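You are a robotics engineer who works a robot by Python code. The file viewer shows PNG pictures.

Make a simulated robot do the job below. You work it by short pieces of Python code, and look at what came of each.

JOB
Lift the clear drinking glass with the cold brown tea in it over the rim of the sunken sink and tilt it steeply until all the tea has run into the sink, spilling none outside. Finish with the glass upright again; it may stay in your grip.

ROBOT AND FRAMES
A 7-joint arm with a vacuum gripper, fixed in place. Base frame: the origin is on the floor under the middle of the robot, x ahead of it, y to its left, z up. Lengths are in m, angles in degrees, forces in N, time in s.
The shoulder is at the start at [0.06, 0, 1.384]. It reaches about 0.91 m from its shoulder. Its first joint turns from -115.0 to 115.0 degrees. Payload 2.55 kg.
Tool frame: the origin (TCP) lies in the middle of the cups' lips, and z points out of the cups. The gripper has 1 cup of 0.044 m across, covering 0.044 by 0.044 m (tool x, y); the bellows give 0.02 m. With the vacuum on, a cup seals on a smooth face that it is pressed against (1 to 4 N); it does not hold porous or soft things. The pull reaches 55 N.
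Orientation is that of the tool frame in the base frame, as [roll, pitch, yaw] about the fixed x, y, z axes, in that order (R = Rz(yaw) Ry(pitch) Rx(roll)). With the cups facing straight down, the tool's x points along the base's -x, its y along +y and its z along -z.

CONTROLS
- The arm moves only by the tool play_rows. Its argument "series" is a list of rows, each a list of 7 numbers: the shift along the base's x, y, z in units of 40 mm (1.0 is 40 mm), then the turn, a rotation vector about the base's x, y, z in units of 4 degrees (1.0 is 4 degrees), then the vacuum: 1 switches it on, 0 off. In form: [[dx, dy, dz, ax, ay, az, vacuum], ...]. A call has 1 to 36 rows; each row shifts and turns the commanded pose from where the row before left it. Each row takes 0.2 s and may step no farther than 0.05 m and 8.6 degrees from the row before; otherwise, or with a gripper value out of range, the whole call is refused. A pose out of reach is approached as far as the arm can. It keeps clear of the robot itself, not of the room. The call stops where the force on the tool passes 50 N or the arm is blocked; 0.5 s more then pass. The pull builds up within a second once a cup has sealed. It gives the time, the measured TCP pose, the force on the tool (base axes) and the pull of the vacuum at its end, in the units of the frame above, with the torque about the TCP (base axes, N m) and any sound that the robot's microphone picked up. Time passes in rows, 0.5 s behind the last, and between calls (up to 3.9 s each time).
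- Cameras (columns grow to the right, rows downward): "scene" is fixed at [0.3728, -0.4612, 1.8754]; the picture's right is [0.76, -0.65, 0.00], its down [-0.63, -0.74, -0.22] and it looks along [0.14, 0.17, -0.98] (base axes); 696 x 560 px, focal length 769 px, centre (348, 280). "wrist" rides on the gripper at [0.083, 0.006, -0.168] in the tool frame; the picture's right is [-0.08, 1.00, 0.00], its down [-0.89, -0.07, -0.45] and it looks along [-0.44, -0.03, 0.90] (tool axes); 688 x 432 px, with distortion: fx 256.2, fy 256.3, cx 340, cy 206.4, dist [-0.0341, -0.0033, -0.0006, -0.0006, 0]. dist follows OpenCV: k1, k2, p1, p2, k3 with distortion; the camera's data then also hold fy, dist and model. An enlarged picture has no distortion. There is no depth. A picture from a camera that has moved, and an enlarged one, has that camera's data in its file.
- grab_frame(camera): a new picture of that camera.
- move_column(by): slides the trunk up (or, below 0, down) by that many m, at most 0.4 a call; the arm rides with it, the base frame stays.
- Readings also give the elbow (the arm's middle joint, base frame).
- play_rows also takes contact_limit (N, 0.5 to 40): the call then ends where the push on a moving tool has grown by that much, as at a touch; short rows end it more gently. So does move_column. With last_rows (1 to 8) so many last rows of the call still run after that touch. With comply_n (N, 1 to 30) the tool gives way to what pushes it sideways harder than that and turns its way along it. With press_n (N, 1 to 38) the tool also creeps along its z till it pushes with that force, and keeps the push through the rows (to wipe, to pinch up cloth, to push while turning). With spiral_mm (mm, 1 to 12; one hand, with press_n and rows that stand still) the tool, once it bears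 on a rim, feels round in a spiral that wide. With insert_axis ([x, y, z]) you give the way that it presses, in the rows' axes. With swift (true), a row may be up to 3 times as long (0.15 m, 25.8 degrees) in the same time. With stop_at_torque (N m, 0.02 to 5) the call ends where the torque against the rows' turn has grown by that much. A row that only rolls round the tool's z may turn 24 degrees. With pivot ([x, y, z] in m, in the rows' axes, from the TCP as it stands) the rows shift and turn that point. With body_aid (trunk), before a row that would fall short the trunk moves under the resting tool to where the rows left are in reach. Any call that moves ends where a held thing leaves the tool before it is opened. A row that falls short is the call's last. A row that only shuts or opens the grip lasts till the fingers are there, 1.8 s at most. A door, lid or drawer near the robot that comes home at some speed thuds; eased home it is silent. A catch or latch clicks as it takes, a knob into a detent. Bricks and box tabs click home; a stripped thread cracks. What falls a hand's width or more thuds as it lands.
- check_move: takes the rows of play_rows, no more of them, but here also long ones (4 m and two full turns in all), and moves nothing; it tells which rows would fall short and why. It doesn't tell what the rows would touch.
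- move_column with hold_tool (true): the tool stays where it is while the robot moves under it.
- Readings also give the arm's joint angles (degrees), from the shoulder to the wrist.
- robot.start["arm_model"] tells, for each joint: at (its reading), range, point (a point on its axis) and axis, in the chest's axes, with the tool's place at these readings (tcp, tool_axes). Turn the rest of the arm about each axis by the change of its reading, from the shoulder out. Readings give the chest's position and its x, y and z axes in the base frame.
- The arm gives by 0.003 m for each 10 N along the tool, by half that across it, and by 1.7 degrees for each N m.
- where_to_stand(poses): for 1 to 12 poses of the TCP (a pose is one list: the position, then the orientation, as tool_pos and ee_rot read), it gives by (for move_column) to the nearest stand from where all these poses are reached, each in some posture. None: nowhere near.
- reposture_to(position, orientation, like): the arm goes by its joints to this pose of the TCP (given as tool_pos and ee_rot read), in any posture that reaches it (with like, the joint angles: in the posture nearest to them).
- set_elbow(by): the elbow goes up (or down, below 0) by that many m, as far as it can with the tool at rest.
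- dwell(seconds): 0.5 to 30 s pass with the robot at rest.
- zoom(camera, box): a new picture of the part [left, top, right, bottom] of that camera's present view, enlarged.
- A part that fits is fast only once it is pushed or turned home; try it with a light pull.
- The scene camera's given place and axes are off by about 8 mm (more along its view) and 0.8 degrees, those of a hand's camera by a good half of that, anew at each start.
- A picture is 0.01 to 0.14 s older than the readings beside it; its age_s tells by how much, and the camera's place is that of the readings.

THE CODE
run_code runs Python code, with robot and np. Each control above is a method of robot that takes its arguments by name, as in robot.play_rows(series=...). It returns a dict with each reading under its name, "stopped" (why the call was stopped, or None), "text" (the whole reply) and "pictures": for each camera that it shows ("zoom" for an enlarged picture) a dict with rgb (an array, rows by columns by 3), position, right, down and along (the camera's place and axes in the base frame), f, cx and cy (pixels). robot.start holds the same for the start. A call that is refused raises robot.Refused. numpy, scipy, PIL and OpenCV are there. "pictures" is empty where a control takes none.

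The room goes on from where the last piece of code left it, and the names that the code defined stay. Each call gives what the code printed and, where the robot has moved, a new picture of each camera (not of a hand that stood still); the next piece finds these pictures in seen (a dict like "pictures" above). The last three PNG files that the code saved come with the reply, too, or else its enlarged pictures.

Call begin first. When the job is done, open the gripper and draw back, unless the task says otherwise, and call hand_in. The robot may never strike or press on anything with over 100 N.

Request:
begin()

```text
The code runs in /workdir/runs/start0.
clock: 0.0
tool_pos: [0.392, -0.0664, 1.2589]
ee_rot: [-179.9, -0.1, 179.9]
contact_force: [-0.7, 0.1, -0.4]
wrist_torque: [-0.03, -0.01, 0.01]
pull: 0.1
joint angles: [11.5, 3.9, 2.5, 120.3, 0.0, 53.3, -11.5]
elbow: [0.1211, -0.0104, 1.6936]
trunk travel left (down, up): [-0.936, 0.054]
chest position: [0.0003, 0.0017, 1.383]
chest axes: [[1.0, 0.0004, -0.0003], [-0.0004, 1.0, -0.0009], [0.0003, 0.0009, 1.0]]
at 0 s; pictures: scene, wrist
```

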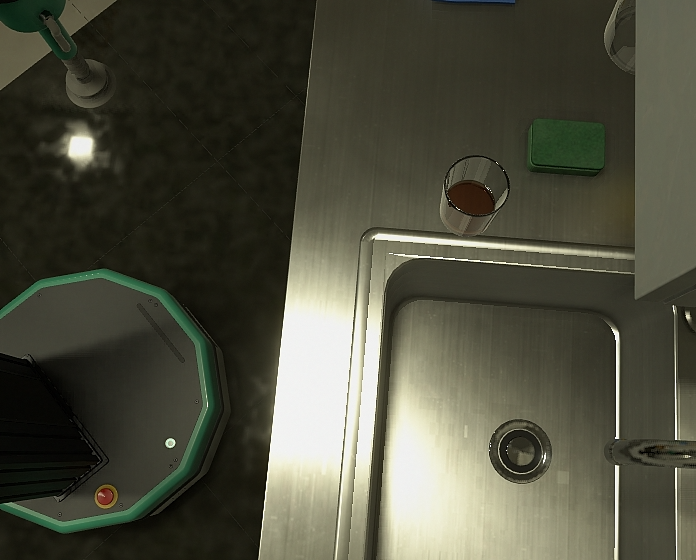

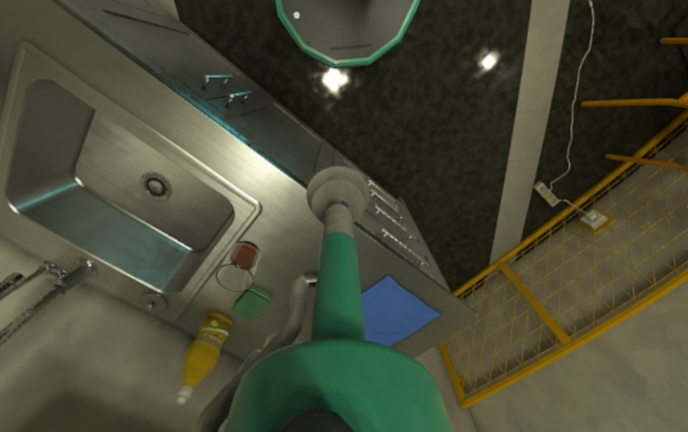

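```python
import json
for k,v in robot.start.items():
    if k not in('pictures','text'): print(k,v)
for c,p in robot.start['pictures'].items():
    print(c,{k:v for k,v in p.items() if k!='rgb'})
z1=robot.zoom(camera='scene',box=[410,130,550,250])
z2=robot.zoom(camera='wrist',box=[170,200,350,350])
print(z1['text']);print(z2['text'])
```

```text
stopped None
clock 0.0
tool_pos [0.392, -0.0664, 1.2589]
ee_rot [-179.9, -0.1, 179.9]
contact_force [-0.7, 0.1, -0.4]
wrist_torque [-0.03, -0.01, 0.01]
pull 0.1
joint angles [11.5, 3.9, 2.5, 120.3, 0.0, 53.3, -11.5]
elbow [0.1211, -0.0104, 1.6936]
trunk travel left (down, up) [-0.936, 0.054]
chest position [0.0003, 0.0017, 1.383]
chest axes [[1.0, 0.0004, -0.0003], [-0.0004, 1.0, -0.0009], [0.0003, 0.0009, 1.0]]
arm_model {'at': [11.47, 3.87, 2.47, 120.34, 0.0, 53.32, -11.49], 'range': [[-112.0, 112.0], [-18.0, 155.0], [-26.0, 95.0], [2.0, 147.0], [-164.0, 164.0], [-115.0, 55.0], [-172.0, 172.0]], 'point': [[0.0596, -0.0011, -0.0998], [0.0596, -0.0012, 0.0002], [0.0699, -0.0034, 0.1568], [0.1216, -0.0141, 0.3087], [0.2221, -0.0344, 0.277], [0.3912, -0.0686, 0.1485], [0.3912, -0.0686, 0.0785]], 'axis': [[0.0003, 0.0009, -1.0], [0.1989, 0.98, 0.0009], [0.1989, 0.98, 0.0009], [0.1989, 0.98, 0.0009], [0.7862, -0.159, -0.5972], [0.1988, 0.98, 0.0009], [0.0003, 0.0008, -1.0]], 'slides': [False, False, False, False, False, False, False], 'tcp': [0.3913, -0.0684, -0.1245], 'tool_axes': [[-1.0, -0.0004, -0.0003], [-0.0004, 1.0, 0.0008], [0.0003, 0.0008, -1.0]]}
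scene {'position': array([ 0.3728, -0.4612,  1.8754]), 'right': array([ 0.7595, -0.6505,  0.    ]), 'down': array([-0.6348, -0.7412, -0.2183]), 'along': array([ 0.142 ,  0.1658, -0.9759]), 'f': 769.3, 'cx': 348.0, 'cy': 280.0, 'age_s': 0.066}
wrist {'position': array([ 0.3094, -0.0604,  1.427 ]), 'right': array([ 0.0785,  0.9969, -0.0012]), 'down': array([ 0.8932, -0.0698,  0.4443]), 'along': array([ 0.4428, -0.036 , -0.8959]), 'f': 256.2, 'cx': 340.0, 'cy': 206.4, 'fy': 256.3, 'dist': array([-0.0341, -0.0033, -0.0006, -0.0006,  0.    ]), 'model': 'radial', 'age_s': 0.024}
4.67 times; it has an f, cx and cy of its own
2.81 times; it has an f, cx and cy of its own
at 0 s; pictures: 002_zoom.png, 003_zoom.png
```

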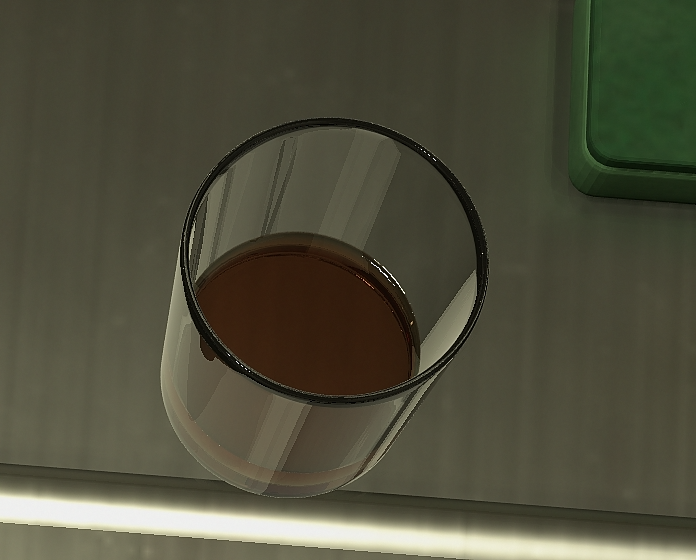

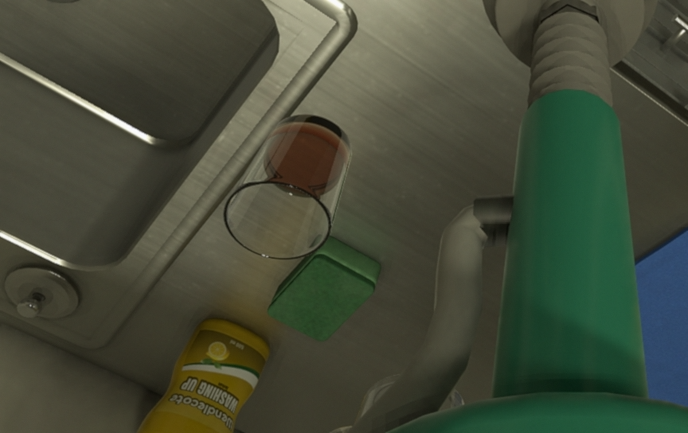

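```python
import cv2
from scipy.spatial.transform import Rotation as Rot
from PIL import Image
np.set_printoptions(precision=4,suppress=True)
def ray(p,u,v):
    if 'dist' in p and p['dist'] is not None and np.any(p['dist']):
        K=np.array([[p['f'],0,p['cx']],[0,p.get('fy',p['f']),p['cy']],[0,0,1]])
        x,y=cv2.undistortPoints(np.array([[[u,v]]],float),K,np.array(p['dist']))[0,0]
    else:
        x=(u-p['cx'])/p['f'];y=(v-p['cy'])/p.get('fy',p['f'])
    d=np.array(p['along'])+x*np.array(p['right'])+y*np.array(p['down'])
    return np.array(p['position']),d/np.linalg.norm(d)
def proj(p,X):
    X=np.atleast_2d(X)-np.array(p['position'])
    x=X@p['right']/(X@p['along']);y=X@p['down']/(X@p['along'])
    if 'dist' in p and p['dist'] is not None:
        k1,k2,p1,p2,k3=p['dist'];r2=x*x+y*y;s=1+k1*r2+k2*r2*r2+k3*r2**3
        x,y=x*s+2*p1*x*y+p2*(r2+2*x*x),y*s+p1*(r2+2*y*y)+2*p2*x*y
    return np.c_[x*p['f']+p['cx'],y*p.get('fy',p['f'])+p['cy']]
def tri(*rs):
    A=np.zeros((3,3));b=np.zeros(3)
    for o,d in rs:
        M=np.eye(3)-np.outer(d,d);A+=M;b+=M@o
    X=np.linalg.solve(A,b)
    return X,[np.linalg.norm(np.cross(X-o,d)) for o,d in rs]
def onz(p,u,v,z):
    o,d=ray(p,u,v);return o+d*(z-o[2])/d[2]
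S0=robot.start['pictures']['scene'];W0=robot.start['pictures']['wrist']
Z1=z1['pictures']['zoom'];Z2=z2['pictures']['zoom']
print({k:v for k,v in Z2.items() if k!='rgb'})
print('rim',tri(ray(Z1,334,261),ray(Z2,278,219)))
print('tea',tri(ray(Z1,305,325),ray(Z2,303,165)))
print('drain',tri(ray(S0,520,451),ray(W0,155,185)))
print('sink corner',tri(ray(S0,367,232),ray(W0,260,207)))
print('cloth corner',tri(ray(S0,515,3),ray(W0,360,345)))
```

```text
{'position': array([ 0.3094, -0.0604,  1.427 ]), 'right': array([ 0.0785,  0.9969, -0.0012]), 'down': array([ 0.8932, -0.0698,  0.4443]), 'along': array([ 0.4428, -0.036 , -0.8959]), 'f': 718.8, 'cx': 575.1, 'cy': 18.0, 'age_s': 0.024}
rim (array([ 0.6929, -0.3262,  0.986 ]), [np.float64(0.005488691888184127), np.float64(0.00548869188818434)])
tea (array([ 0.694 , -0.3266,  0.9212]), [np.float64(0.009402950031877631), np.float64(0.009402950031877516)])
drain (array([ 0.5508, -0.6244,  0.7359]), [np.float64(0.012079968508741054), np.float64(0.012079968508740888)])
sink corner (array([ 0.5687, -0.2653,  0.8942]), [np.float64(0.008907952165193297), np.float64(0.008907952165193384)])
cloth corner (array([ 0.9672, -0.1019,  0.9325]), [np.float64(0.05403612911923274), np.float64(0.054036129119232765)])
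at 0 s; pictures: none, as the robot has not moved
```

```python
zc=0.885
a=onz(S0,317,0,zc);b=onz(S0,258,559,zc)
U=(a-b)/np.linalg.norm(a-b);N=np.array([U[1],-U[0],0]);print(a,b,U,N,np.degrees(np.arctan2(N[1],N[0])))
G=np.array([0.693,-0.326,zc])
def cf(X): X=np.array(X)-G; return np.array([X@U,X@N,X[2]+zc])
print('edge',cf(a),cf(b))
for n,(u,v) in dict(rimcorner=(367,232),rimtop=(630,250),basin_tl=(386,280),basin_t=(420,257),basin_t2=(630,276),basin_l=(372,559),basin_r=(676,400),sponge_bl=(530,170),sponge_br=(602,175)).items():
    print(n,cf(onz(S0,u,v,zc)))
for n,(u,v) in dict(b1=(27,75),b2=(8,205),b3=(180,293),b4=(237,207),edge1=(60,0),edge2=(305,188)).items():
    print(n,cf(onz(W0,u,v,zc)))
print('base',cf([0,0,0]), 'tcp',cf([0.392,-0.0664,1.2589]))
```

```text
[0.7511 0.049  0.885 ] [ 0.2066 -0.4865  0.885 ] [ 0.713   0.7011 -0.    ] [ 0.7011 -0.713   0.    ] -45.483331567664905
edge [ 0.3044 -0.2266  0.885 ] [-0.4593 -0.2266  0.885 ]
rimcorner [-0.0346 -0.1273  0.885 ]
rimtop [-0.0295  0.2234  0.885 ]
basin_tl [-0.0981 -0.0971  0.885 ]
basin_t [-0.063  -0.0544  0.885 ]
basin_t2 [-0.0651  0.2236  0.885 ]
basin_l [-0.4474 -0.088   0.885 ]
basin_r [-0.2228  0.2829  0.885 ]
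sponge_bl [0.0719 0.0869 0.885 ]
sponge_br [0.073  0.1848 0.885 ]
b1 [-0.5819 -0.0635  0.885 ]
b2 [-0.5546  0.3002  0.885 ]
b3 [-0.0778  0.2619  0.885 ]
b4 [-0.0952 -0.093   0.885 ]
edge1 [-0.5647 -0.237   0.885 ]
edge2 [-0.0025 -0.2379  0.885 ]
base [-0.2656 -0.7183  0.    ] tcp [-0.0326 -0.3961  1.2589]
at 0 s; pictures: none, as the robot has not moved
```

```python
from scipy.optimize import least_squares
AM=robot.start['arm_model']
at=np.array(AM['at']);rng=np.array(AM['range']);PT=np.array(AM['point']);AX=np.array(AM['axis']);AX/=np.linalg.norm(AX,axis=1)[:,None]
def fk(q,chest=np.array([0,0.0017,1.383])):
    R=np.eye(3);t=np.zeros(3);pts=[]
    for i in range(7):
        pts.append(R@PT[i]+t+chest)
        Ri=Rot.from_rotvec(AX[i]*np.radians(q[i]-at[i])).as_matrix()
        t=R@(PT[i]-Ri@PT[i])+t;R=R@Ri
    return R@np.array(AM['tcp'])+t+chest,R@np.array(AM['tool_axes']).T,np.array(pts)
def ik(p,R,q0,cz=1.383):
    ch=np.array([0,0.0017,cz])
    def f(q):
        a,b,_=fk(q,ch)
        return np.r_[(a-p)*100,Rot.from_matrix(b@R.T).as_rotvec()*30,(q-q0)*1e-3]
    s=least_squares(f,np.clip(q0,rng[:,0]+.1,rng[:,1]-.1),bounds=(rng[:,0],rng[:,1]))
    return s.x,np.linalg.norm(s.fun[:6])
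Zb=np.array([0,0,1.])
def toolR(clock_deg,az=-45.5,pitch=0):
    # clock 0: camera up; positive = clockwise seen from behind
    z=np.array([np.cos(np.radians(az))*np.cos(np.radians(pitch)),np.sin(np.radians(az))*np.cos(np.radians(pitch)),-np.sin(np.radians(pitch))])
    x=Zb-z*(Zb@z);x/=np.linalg.norm(x)
    x=Rot.from_rotvec(z*np.radians(clock_deg)).apply(x)
    return np.c_[x,np.cross(z,x),z]
def eul(R): return Rot.from_matrix(R).as_euler('xyz',degrees=True)
def W(u,n,z): return np.array([G[0],G[1],0])+U*u+N*n+Zb*z
np.set_printoptions(precision=3,suppress=True,linewidth=150)
for cz in (1.383,1.2,1.0):
  for name,p in (('grip',W(0,-0.037,0.94)),('pour',W(-0.17,0.02,1.0))):
    for q5 in (0,150,-150):
        q,e=ik(p,toolR(0 if q5 else 60),np.array([20,30,20,90,q5,-30 if q5==0 else 30,0 if q5 else -100.]),cz)
        print(cz,name,q5,q.round(0),round(e,2))
z=robot.zoom(camera='scene',box=[0,0,150,120])
```

```text
1.383 grip 0 [  14.  114.    5.   36.   34.  -69. -134.] 0.0
1.383 grip 150 [ 36. 107.  38.   2. 164.  55.   9.] 13.07
1.383 grip -150 [  14.  155.  -26.    2. -137.   50.  -31.] 0.27
1.383 pour 0 [  38.   92.   18.   50.    7.  -71. -122.] 0.0
1.383 pour 150 [ 48.  87.  56.   2. 164.  55.   9.] 5.97
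1.383 pour -150 [  36.   87.   56.    2. -164.   55.   -9.] 1.89
1.2 grip 0 [  14.   65.   25.   72.   33.  -75. -129.] 0.0
1.2 grip 150 [ 35.  43.  95.   2. 164.  48.  11.] 12.74
1.2 grip -150 [  15.   49.   89.    2. -142.   55.  -24.] 0.66
1.2 pour 0 [  38.   52.   29.   79.    8.  -70. -123.] 0.0
1.2 pour 150 [ 47.  34.  95.   6. 164.  45.  11.] 5.49
1.2 pour -150 [  36.   33.   95.    8. -164.   47.  -11.] 1.38
1.0 grip 0 [  14.   33.   23.   93.   35.  -64. -138.] 0.0
1.0 grip 150 [ 34.  -8.  95.  39. 164.  32.  14.] 11.95
1.0 grip -150 [  14.   11.   68.   59. -141.   55.  -25.] 0.0
1.0 pour 0 [  38.   24.   22.   95.    9.  -52. -126.] 0.0
1.0 pour 150 [ 45.  -9.  95.  32. 164.  27.  14.] 4.36
1.0 pour -150 [  38.   -8.   95.   33. -164.   31.  -14.] 0.32
at 0 s; pictures: 004_zoom.png
```

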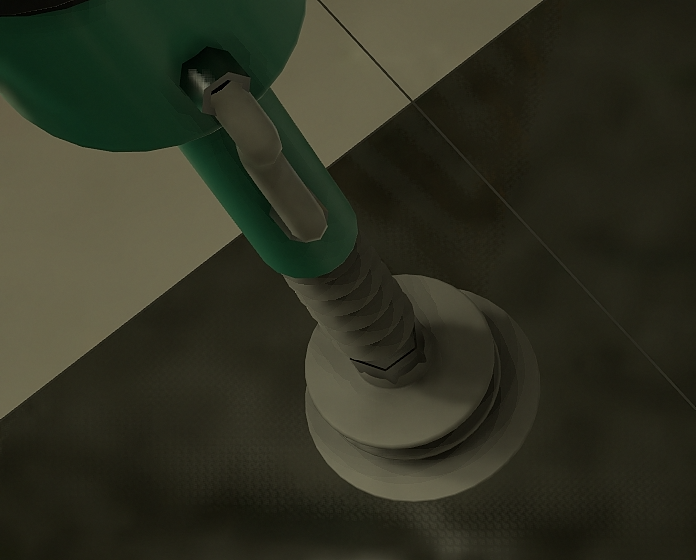

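```python
last=robot.start
VAC=0
def pose(r=None):
    r=r or last
    return np.array(r['tool_pos']),Rot.from_euler('xyz',r['ee_rot'],degrees=True).as_matrix()
def mkrows(p0,R0,p1,R1,step=0.025,astep=5,n=None,ease=False):
    d=np.array(p1)-p0;rv=np.degrees(Rot.from_matrix(R1@R0.T).as_rotvec())
    if n is None: n=int(max(1,np.ceil(np.linalg.norm(d)/step),np.ceil(np.linalg.norm(rv)/astep)))
    if ease:
        s=np.linspace(0,1,n+1);w=np.diff(0.5-0.5*np.cos(np.pi*s))
    else: w=np.ones(n)/n
    return [[*map(float,d*k/0.04),*map(float,rv*k/4),VAC] for k in w]
def show(r):
    p,R=pose(r)
    print('stop',r['stopped'],'t',r['clock'],'cf',cf(p).round(4),'rot',r['ee_rot'],'F',r['contact_force'],'T',r['wrist_torque'],'pull',r['pull'],'q',r['joint angles'], {k:v for k,v in r.items() if 'sound' in k or 'heard' in k})
def play(rows,**kw):
    global last
    for i in range(0,len(rows),36):
        last=robot.play_rows(series=rows[i:i+36],**kw)
        if last['stopped']: break
    show(last);return last
def goto(p1,R1=None,step=0.025,astep=5,n=None,ease=False,**kw):
    p0,R0=pose()
    if R1 is None:R1=R0
    return play(mkrows(p0,R0,p1,R1,step,astep,n,ease),**kw)
def grab(c): return robot.grab_frame(camera=c)['pictures'][c]
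def zoom(c,box): return robot.zoom(camera=c,box=[int(b) for b in box])['pictures']['zoom']
p0,R0=pose()
R1=Rot.from_euler('z',-45.5,degrees=True).as_matrix()@R0
r=goto(W(-0.12,-0.25,1.15),R1)
print(r['text'])
```

```text
stop None t 3.2 cf [-0.12 -0.25  1.15] rot [179.9, 0.0, 134.5] F [0.9, -0.9, -0.3] T [-0.01, -0.03, 0.04] pull 0.0 q [32.0, 28.2, 7.1, 101.5, 0.0, 43.1, 13.6] {}
clock: 3.2
tool_pos: [0.4319, -0.2317, 1.1499]
ee_rot: [179.9, 0.0, 134.5]
contact_force: [0.9, -0.9, -0.3]
wrist_torque: [-0.01, -0.03, 0.04]
pull: 0.0
joint angles: [32.0, 28.2, 7.1, 101.5, 0.0, 43.1, 13.6]
elbow: [0.2264, -0.0999, 1.628]
joints allow a turn about the tool's z of: [160.0, -180.0]
trunk travel left (down, up): [-0.936, 0.054]
chest position: [0.0006, 0.0005, 1.3829]
chest axes: [[1.0, 0.0, -0.0007], [0.0, 1.0, -0.0002], [0.0007, 0.0002, 1.0]]
at 3 s; pictures: scene, wrist
```

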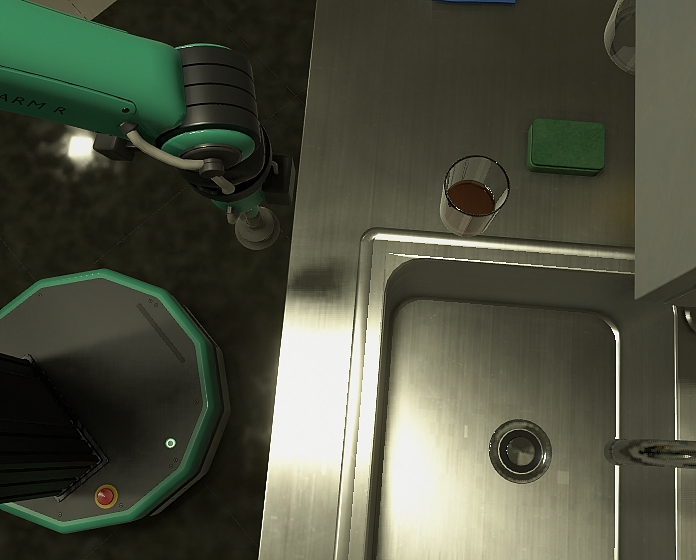

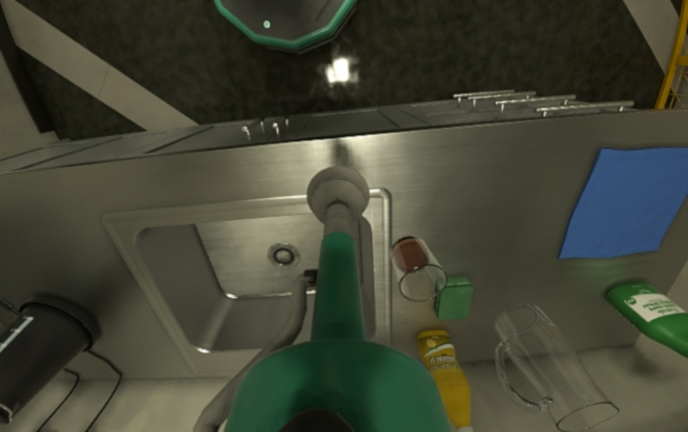

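```python
W1=seen['wrist'];S1=seen['scene']
Za=zoom('scene',[80,60,320,260])
Zb1=zoom('wrist',[350,210,490,320])
Zc=zoom('wrist',[80,150,420,380])
print(proj(S1,last['tool_pos']),proj(W1,last['tool_pos']))
```

```text
[[241.543 229.786]] [[340.989 205.689]]
at 3 s; pictures: 007_zoom.png, 008_zoom.png, 009_zoom.png
```

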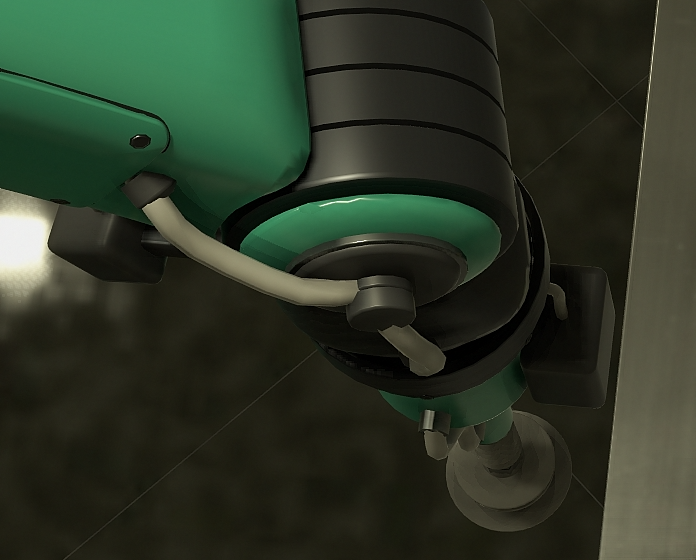

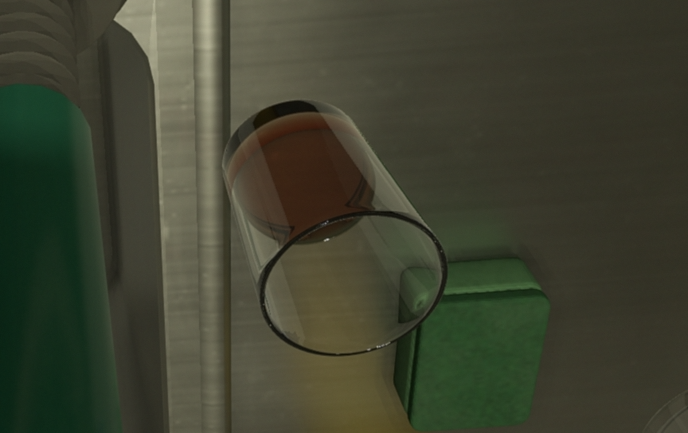

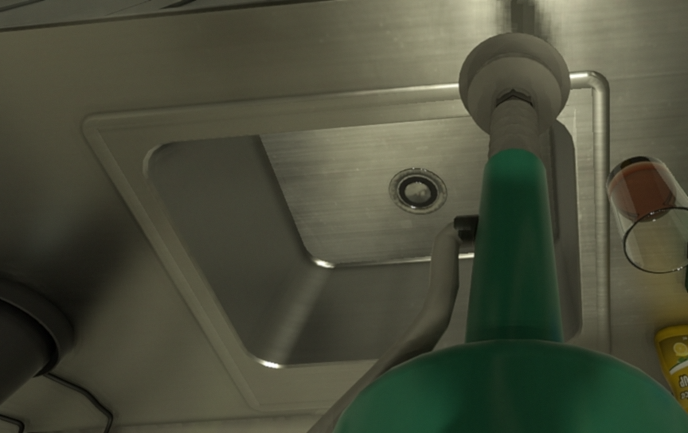

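```python
views=[]
def snap(tag):
    w=grab('wrist');s=grab('scene');views.append(dict(tag=tag,w=w,s=s,pose=pose()));return w,s
views.append(dict(tag='start',w=W0,s=S0,pose=pose(robot.start)))
snap('d1')
r=goto(W(0.13,-0.16,1.08))
w,s=snap('d2')
c=proj(w,W(0,0,0.94))[0]
Zd2=zoom('wrist',[c[0]-80,c[1]-60,c[0]+80,c[1]+60])
Zcup=zoom('wrist',[285,160,395,240])
```

```text
stop None t 6.5 cf [ 0.068 -0.185  1.095] rot [179.7, 0.5, 134.5] F [0.8, -0.5, -0.5] T [0.02, 0.0, 0.01] pull 0.0 q [15.0, 57.9, 0.9, 65.4, 0.1, 55.2, 30.4] {}
at 6 s; pictures: scene, wrist, 015_zoom.png, 016_zoom.png
```

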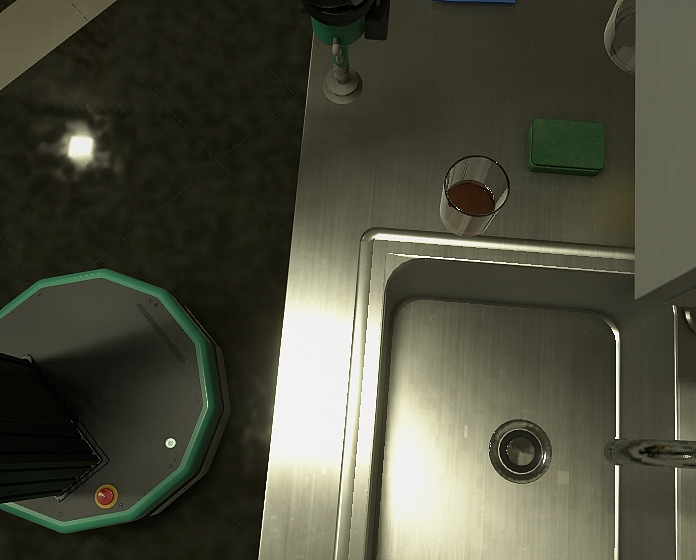

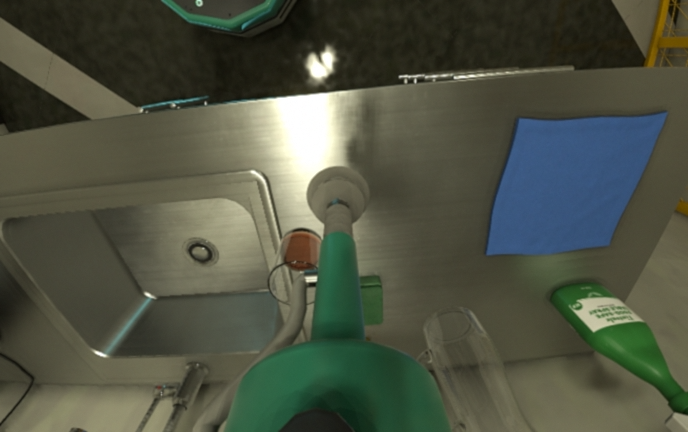

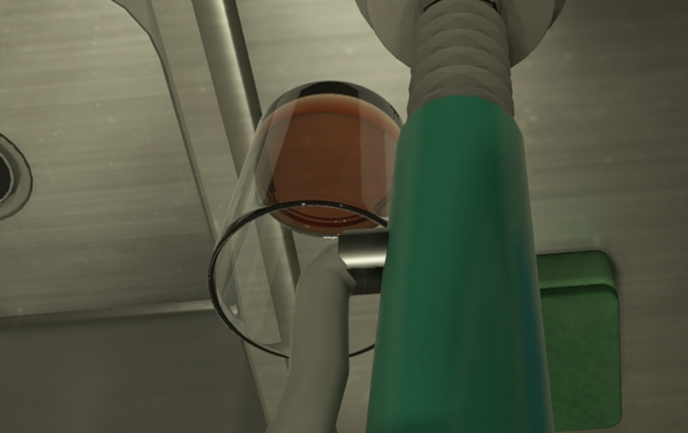

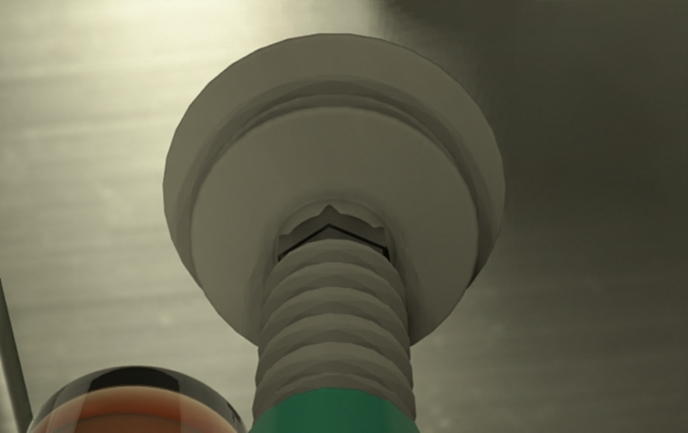

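```python
W2=views[2]['w']
print('drain',[cf(tri(ray(W0,155,185),ray(W1,285,255),ray(W2,201,251))[0])],tri(ray(W0,155,185),ray(W1,285,255),ray(W2,201,251))[1])
for name,pts in dict(clothA=[(W1,601,149),(W2,518,117)],clothB=[(W1,559,259),(W2,486,255)],clothC=[(W1,655,253),(W2,609,246)],clothD=[(W0,441,315),(W2,667,112)],clothE=[(W0,388,274),(W1,601,149),(W2,518,117)],
    rim=[(Z2,278,219),(Zb1,353,283),(Zd2,318,280)]).items():
    X,e=tri(*[ray(*p) for p in pts]);print(name,cf(X),np.array(e))
```

```text
drain [array([-0.312,  0.102,  0.734])] [np.float64(0.008547800270952081), np.float64(0.007499233819032003), np.float64(0.0011469406907641069)]
clothA [ 0.306 -0.204  0.917] [0. 0.]
clothB [0.305 0.024 0.914] [0.001 0.001]
clothC [0.565 0.052 0.888] [0.002 0.002]
clothD [ 0.501 -0.205  0.936] [0.001 0.001]
clothE [ 0.296 -0.206  0.927] [0.004 0.001 0.003]
rim [-0.004 -0.02   0.999] [0.005 0.004 0.001]
at 6 s; pictures: none, as the robot has not moved
```

```python
last=robot.move_column(by=-0.2,hold_tool=True);show(last);print(last['chest position'])
Rd=Rot.from_euler('xyz',[180,0,134.5],degrees=True).as_matrix()
goto(W(0.10,-0.16,0.99),Rd)
snap('d3')
goto(W(0.10,-0.16,0.86),Rd,step=0.003,contact_limit=2.0)
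print(last['text'])
```

```text
stop None t 7.7 cf [ 0.068 -0.185  1.095] rot [179.6, 0.5, 134.5] F [-0.9, -0.2, -0.6] T [0.0, -0.01, 0.0] pull 0.1 q [15.0, 57.5, 0.8, 65.6, 0.1, 55.3, 30.4] {}
[0.0018, 0.0012, 1.3804]
stop None t 9.0 cf [ 0.089 -0.172  1.027] rot [179.8, 0.5, 134.5] F [0.2, 0.4, -0.5] T [0.03, -0.02, -0.03] pull 0.1 q [14.0, 70.5, 0.0, 53.8, 0.1, 55.1, 31.4] {}
stop None t 17.0 cf [ 0.094 -0.167  0.929] rot [179.9, 0.4, 134.5] F [-0.5, -0.6, 0.1] T [0.02, 0.04, -0.01] pull 0.0 q [13.8, 90.3, -2.5, 36.5, 0.0, 55.2, 31.7] {}
clock: 17.0
tool_pos: [0.6429, -0.1414, 0.9286]
ee_rot: [179.9, 0.4, 134.5]
contact_force: [-0.5, -0.6, 0.1]
wrist_torque: [0.02, 0.04, -0.01]
pull: 0.0
joint angles: [13.8, 90.3, -2.5, 36.5, 0.0, 55.2, 31.7]
elbow: [0.3659, -0.0746, 1.3515]
out of reach, approached as far as the arm can: row 6 (row 6: joint 6 at its end (1 is at the shoulder); short by 0.004 m and 0.0 degrees)
joints allow a turn about the tool's z of: [140.0, -200.0]
trunk travel left (down, up): [-0.933, 0.057]
chest position: [0.002, 0.0013, 1.3806]
chest axes: [[1.0, 0.0, -0.0018], [0.0, 1.0, -0.0005], [0.0018, 0.0005, 1.0]]
at 17 s; pictures: scene, wrist
```

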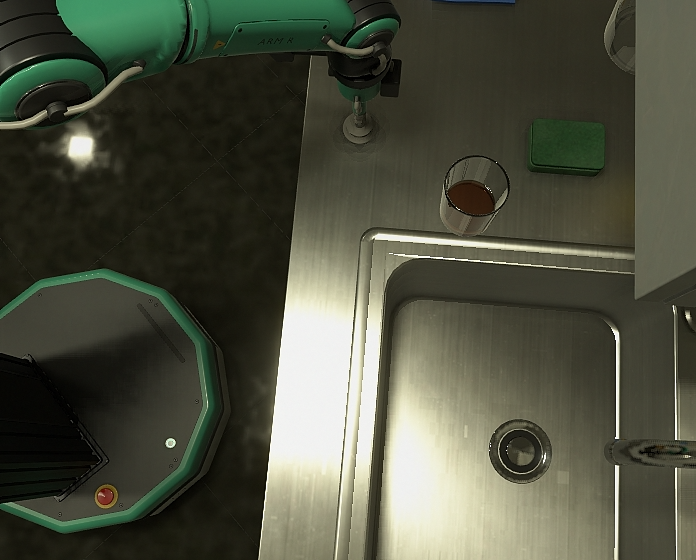

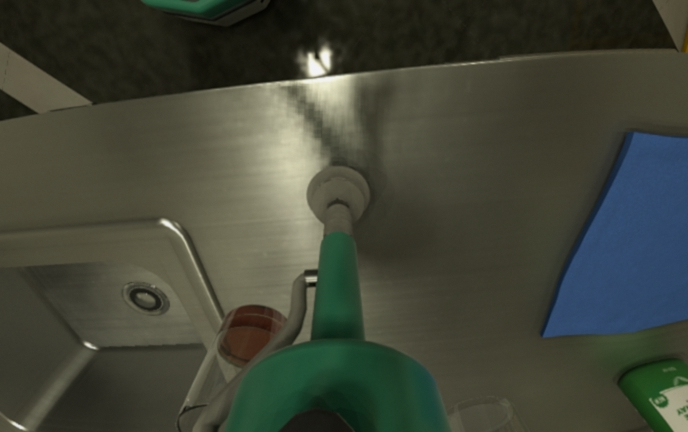

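```python
snap('d4')
goto(W(0.04,-0.22,1.13),Rd)
last=robot.move_column(by=-0.12);show(last);print(last['chest position'])
goto(W(0.04,-0.19,0.935),Rd)
if 'out of reach' not in last['text']:
    goto(W(0.04,-0.19,0.87),Rd,step=0.002,contact_limit=2.0)
print(last['text'])
```

```text
stop None t 19.3 cf [ 0.039 -0.217  1.13 ] rot [179.7, 0.0, 134.5] F [0.0, -0.2, 0.0] T [-0.02, 0.0, 0.0] pull 0.1 q [15.9, 43.7, 6.6, 77.1, 0.3, 52.3, 29.4] {}
stop None t 21.2 cf [ 0.039 -0.218  1.01 ] rot [179.8, -0.1, 134.5] F [0.2, -0.5, 0.0] T [-0.01, 0.02, -0.02] pull 0.0 q [15.9, 43.5, 6.7, 77.0, 0.2, 52.6, 29.5] {}
[0.0013, 0.0002, 1.2593]
stop None t 22.5 cf [ 0.04  -0.191  0.935] rot [179.9, -0.1, 134.5] F [-0.7, -0.2, -0.2] T [0.02, 0.05, 0.0] pull 0.0 q [17.3, 56.1, 7.2, 67.1, 0.3, 49.5, 28.0] {}
stop stopped in row 18: the force on the tool changed by as much as was asked; the commanded pose now lies on the row's line, as far along as the tool got t 26.6 cf [ 0.039 -0.19   0.904] rot [179.8, 0.0, 134.5] F [1.1, -0.6, 2.1] T [0.03, 0.03, -0.04] pull 0.0 q [17.3, 59.7, 8.0, 65.1, 0.3, 47.1, 28.0] {}
clock: 26.6
tool_pos: [0.5878, -0.1628, 0.9044]
ee_rot: [179.8, 0.0, 134.5]
contact_force: [1.1, -0.6, 2.1]
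wrist_torque: [0.03, 0.03, -0.04]
pull: 0.0
joint angles: [17.3, 59.7, 8.0, 65.1, 0.3, 47.1, 28.0]
elbow: [0.3409, -0.0859, 1.3634]
joints allow a turn about the tool's z of: [140.0, -200.0]
trunk travel left (down, up): [-0.812, 0.178]
chest position: [0.0022, -0.0, 1.2597]
chest axes: [[1.0, 0.0, -0.0015], [0.0, 1.0, -0.0003], [0.0015, 0.0003, 1.0]]
stopped in row 18: the force on the tool changed by as much as was asked; the commanded pose now lies on the row's line, as far along as the tool got
at 27 s; pictures: scene, wrist
```

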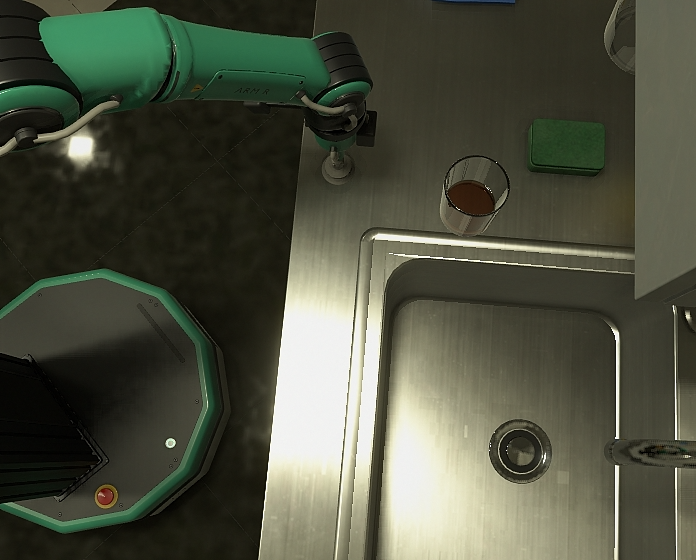

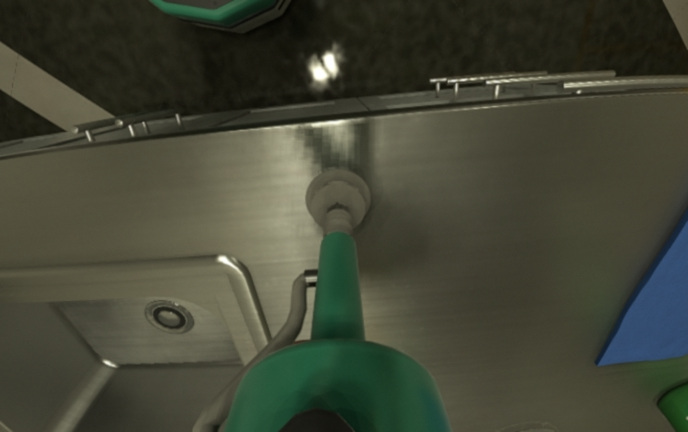

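```python
snap('touch')
goto(W(0.04,-0.19,0.96),Rd)
goto(W(-0.05,-0.27,1.10),Rd)
cz=last['chest position'][2]
pT=W(-0.08,-0.16,1.10);RT=toolR(90)
q,e=ik(pT,RT,np.array([20,30,20,90,0,-30,-100.]),cz);print(q,e)
q0=np.array(last['joint angles'])
for s in np.linspace(0,1,9):
    p,R,pts=fk(q0+(q-q0)*s,np.array([0,0,cz]));print(cf(p),cf(pts[5]),R[:,2])
```

```text
stop None t 27.6 cf [ 0.04  -0.191  0.96 ] rot [-179.6, 0.1, 134.5] F [0.6, -0.8, 0.9] T [-0.02, 0.02, -0.02] pull 0.0 q [17.0, 53.5, 6.9, 67.7, -0.4, 52.0, 28.7] {}
stop None t 29.8 cf [-0.049 -0.271  1.099] rot [179.7, 0.3, 134.7] F [0.2, -0.5, -0.5] T [0.03, 0.04, 0.0] pull 0.0 q [22.6, 19.8, 9.5, 96.4, 0.3, 53.9, 22.7] {}
[ 15.168  28.503  43.171 106.164  30.347 -88.157 -91.145] 0.00021497914901864306
[-0.051 -0.27   1.1  ] [-0.053 -0.271  1.373] [ 0.008  0.002 -1.   ]
[-0.016 -0.234  1.064] [-0.049 -0.28   1.331] [ 0.204 -0.035 -0.978]
[ 0.008 -0.2    1.039] [-0.047 -0.292  1.29 ] [ 0.381 -0.098 -0.919]
[ 0.02  -0.171  1.026] [-0.047 -0.308  1.251] [ 0.529 -0.187 -0.828]
[ 0.017 -0.147  1.022] [-0.05  -0.328  1.215] [ 0.64  -0.3   -0.708]
[ 0.002 -0.132  1.028] [-0.054 -0.35   1.181] [ 0.709 -0.426 -0.562]
[-0.022 -0.128  1.043] [-0.061 -0.375  1.151] [ 0.738 -0.548 -0.394]
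[-0.052 -0.136  1.068] [-0.07  -0.403  1.124] [ 0.732 -0.65  -0.205]
[-0.081 -0.159  1.1  ] [-0.081 -0.432  1.1  ] [ 0.701 -0.713 -0.   ]
at 30 s; pictures: scene, wrist
```

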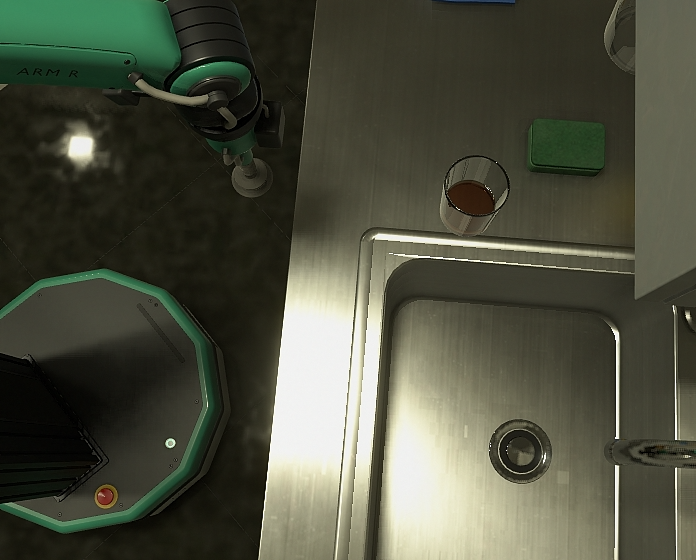

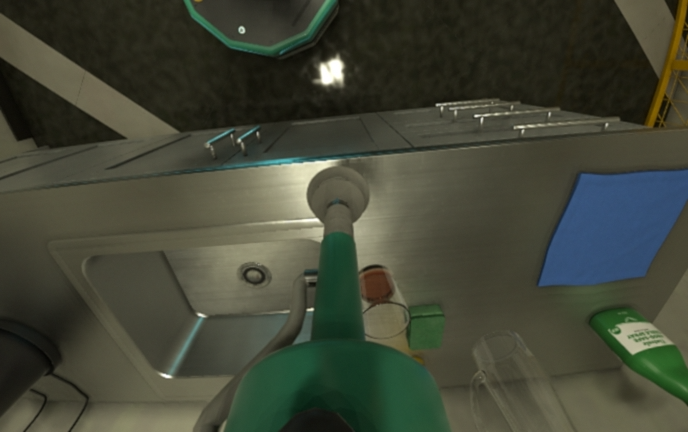

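```python
snap('d5')
p0,R0=pose()
rows=[];pp,RR=p0,R0
n=32
for s in np.linspace(0,1,n+1)[1:]:
    _,R,_=fk(q0+(q-q0)*s,np.array([0,0,cz]))
    p=p0+(pT-p0)*s
    if s==1:R=RT
    rows+=mkrows(pp,RR,p,R,n=1);pp,RR=p,R
print(np.abs(np.array(rows)).max(0))
print(robot.check_move(series=rows)['text'])
play(rows);print(last['text'])
snap('h90')
Zp=zoom('scene',[0,120,380,320])
```

```text
[0.043 0.079 0.    1.295 0.729 0.773 0.   ]
would fall short: row 17, 18, 19, 20, 21, 22, 23, 24, 25, 26, 27, 28, 29, 30, 31, 32 (row 17: joint 2, 7 at its end (1 is at the shoulder); short by 0.003 m and 5.0 degrees; another posture of the arm reaches the last pose; with body_aid the robot looks for a place from which the rows are in reach)
stop None t 35.3 cf [-0.066 -0.215  1.099] rot [-160.1, 39.2, -175.0] F [-0.2, 0.1, -0.2] T [-0.01, 0.03, 0.01] pull 0.1 q [28.3, -18.9, 55.6, 103.6, 144.7, 4.3, -169.9] {}
clock: 35.3
tool_pos: [0.4955, -0.2193, 1.0991]
ee_rot: [-160.1, 39.2, -175.0]
contact_force: [-0.2, 0.1, -0.2]
wrist_torque: [-0.01, 0.03, 0.01]
pull: 0.1
joint angles: [28.3, -18.9, 55.6, 103.6, 144.7, 4.3, -169.9]
elbow: [0.1246, -0.0335, 1.5232]
out of reach, approached as far as the arm can: row 17 (row 17: joint 2, 7 at its end (1 is at the shoulder); short by 0.003 m and 5.0 degrees)
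joints allow a turn about the tool's z of: [360.0, -10.0]
trunk travel left (down, up): [-0.812, 0.178]
chest position: [0.0005, -0.0005, 1.2655]
chest axes: [[1.0, 0.0, -0.0001], [0.0, 1.0, -0.0006], [0.0001, 0.0006, 1.0]]
at 35 s; pictures: scene, wrist, 043_zoom.png
```

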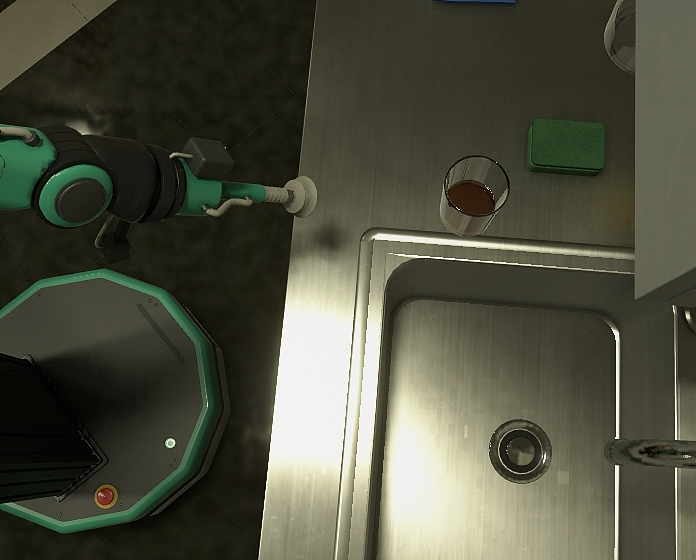

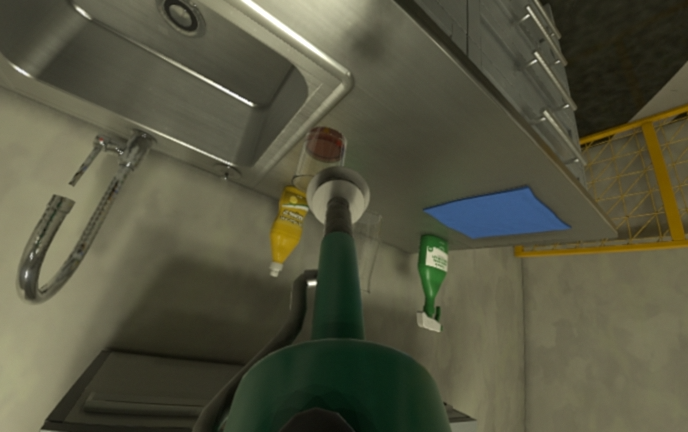

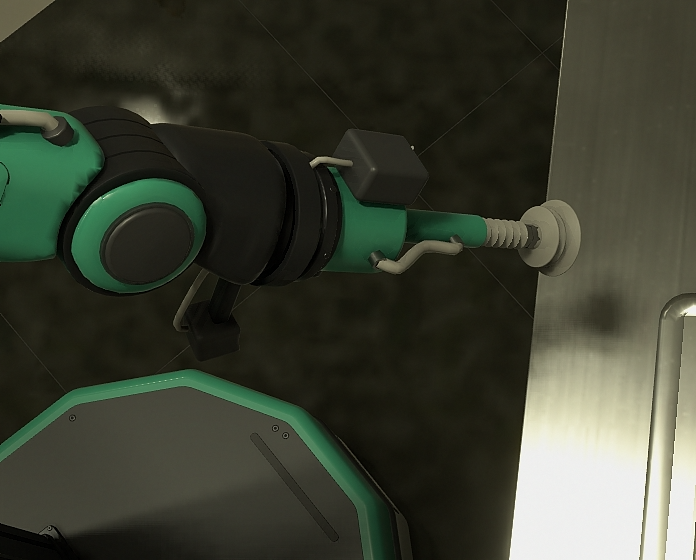

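```python
last=robot.move_column(by=0.08);show(last)
cz=last['chest position'][2]
pT=W(-0.08,-0.17,1.18);RT=toolR(90)
q,e=ik(pT,RT,np.array([20,30,20,90,0,-30,-100.]),cz);print(q,e)
last=robot.reposture_to(position=pT.tolist(),orientation=eul(RT).tolist(),like=q.tolist());show(last)
snap('h90b')
Zp=zoom('scene',[0,120,380,340])
```

```text
stop None t 36.7 cf [-0.066 -0.215  1.179] rot [-160.0, 39.3, -175.0] F [0.5, 0.4, -1.4] T [-0.03, 0.02, -0.03] pull 0.1 q [28.2, -17.4, 52.4, 105.6, 148.5, 4.5, -173.6] {}
[ 14.113  27.793  44.007 107.293  31.387 -89.249 -90.525] 0.00022107714165690365
stop None t 40.8 cf [-0.081 -0.17   1.18 ] rot [-89.8, -0.2, -135.8] F [-0.3, -0.3, -0.7] T [0.04, 0.04, -0.02] pull 0.0 q [14.0, 11.2, 78.1, 81.6, 32.1, -82.3, -94.9] {}
at 41 s; pictures: scene, wrist, 049_zoom.png
```

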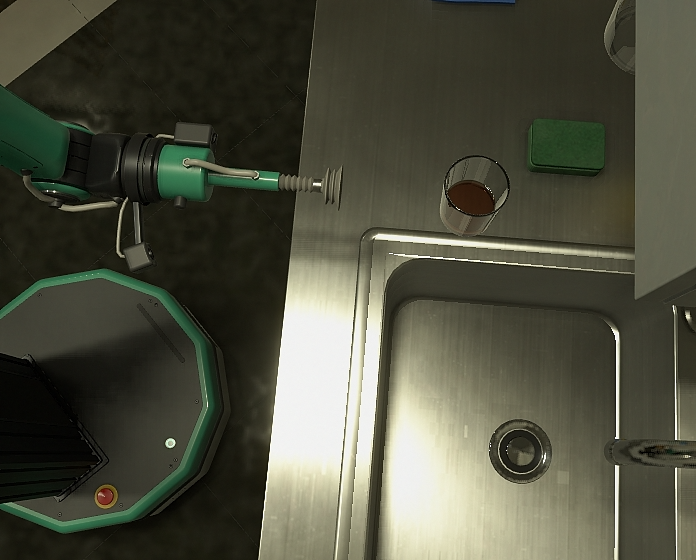

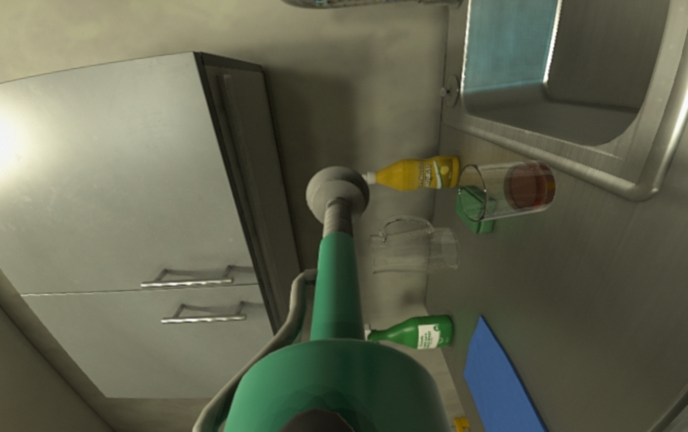

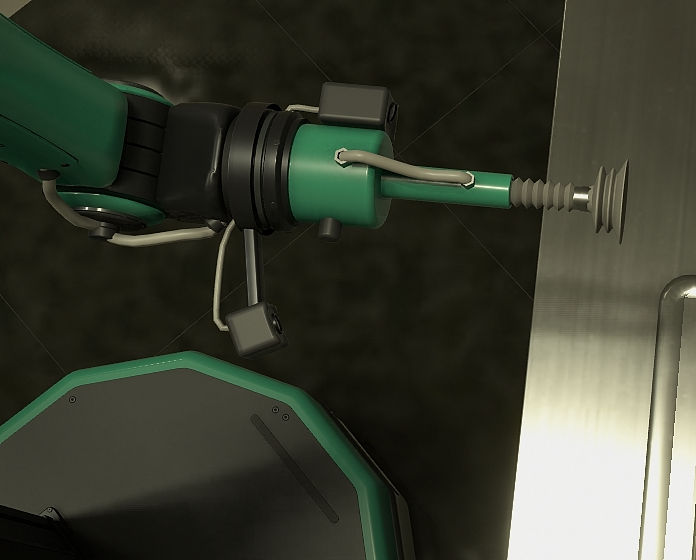

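```python
def zglass(cam,c3,half=0.085):
    p=grab(cam);c=proj(p,c3)[0];d=(c3-p['position'])@p['along'];h=half*p['f']/d
    H,Wd=p['rgb'].shape[:2]
    return zoom(cam,[max(0,c[0]-h*Wd/H),max(0,c[1]-h),min(Wd,c[0]+h*Wd/H),min(H,c[1]+h)])
GZ=[]
GZ.append((zglass('wrist',W(0,-0.01,0.96)),pose()))
def safe_goto(p1,R1,**kw):
    p0,R0=pose()
    t=robot.check_move(series=mkrows(p0,R0,p1,R1)[:36])['text']
    if 'would fall short' in t: print('NOT MOVED',t);return None
    return goto(p1,R1,**kw)
safe_goto(W(-0.06,-0.14,1.08),toolR(45))
snap('h45')
GZ.append((zglass('wrist',W(0,-0.01,0.96)),pose()))
safe_goto(W(0.08,-0.14,1.04),toolR(45))
snap('h45b')
GZ.append((zglass('wrist',W(0,-0.01,0.96)),pose()))
```

```text
stop None t 43.1 cf [-0.06  -0.14   1.081] rot [-90.3, -44.8, -135.2] F [-0.3, -0.6, -0.4] T [-0.03, 0.0, 0.0] pull 0.0 q [14.0, 41.8, 70.3, 61.1, 31.8, -83.9, -138.4] {}
stop None t 45.0 cf [ 0.081 -0.139  1.04 ] rot [-90.3, -44.8, -135.2] F [-0.3, -0.7, 0.6] T [-0.01, -0.03, 0.01] pull 0.0 q [-3.5, 64.4, 54.0, 42.1, 50.8, -77.1, -149.7] {}
at 45 s; pictures: scene, wrist, 052_zoom.png, 058_zoom.png, 064_zoom.png
```

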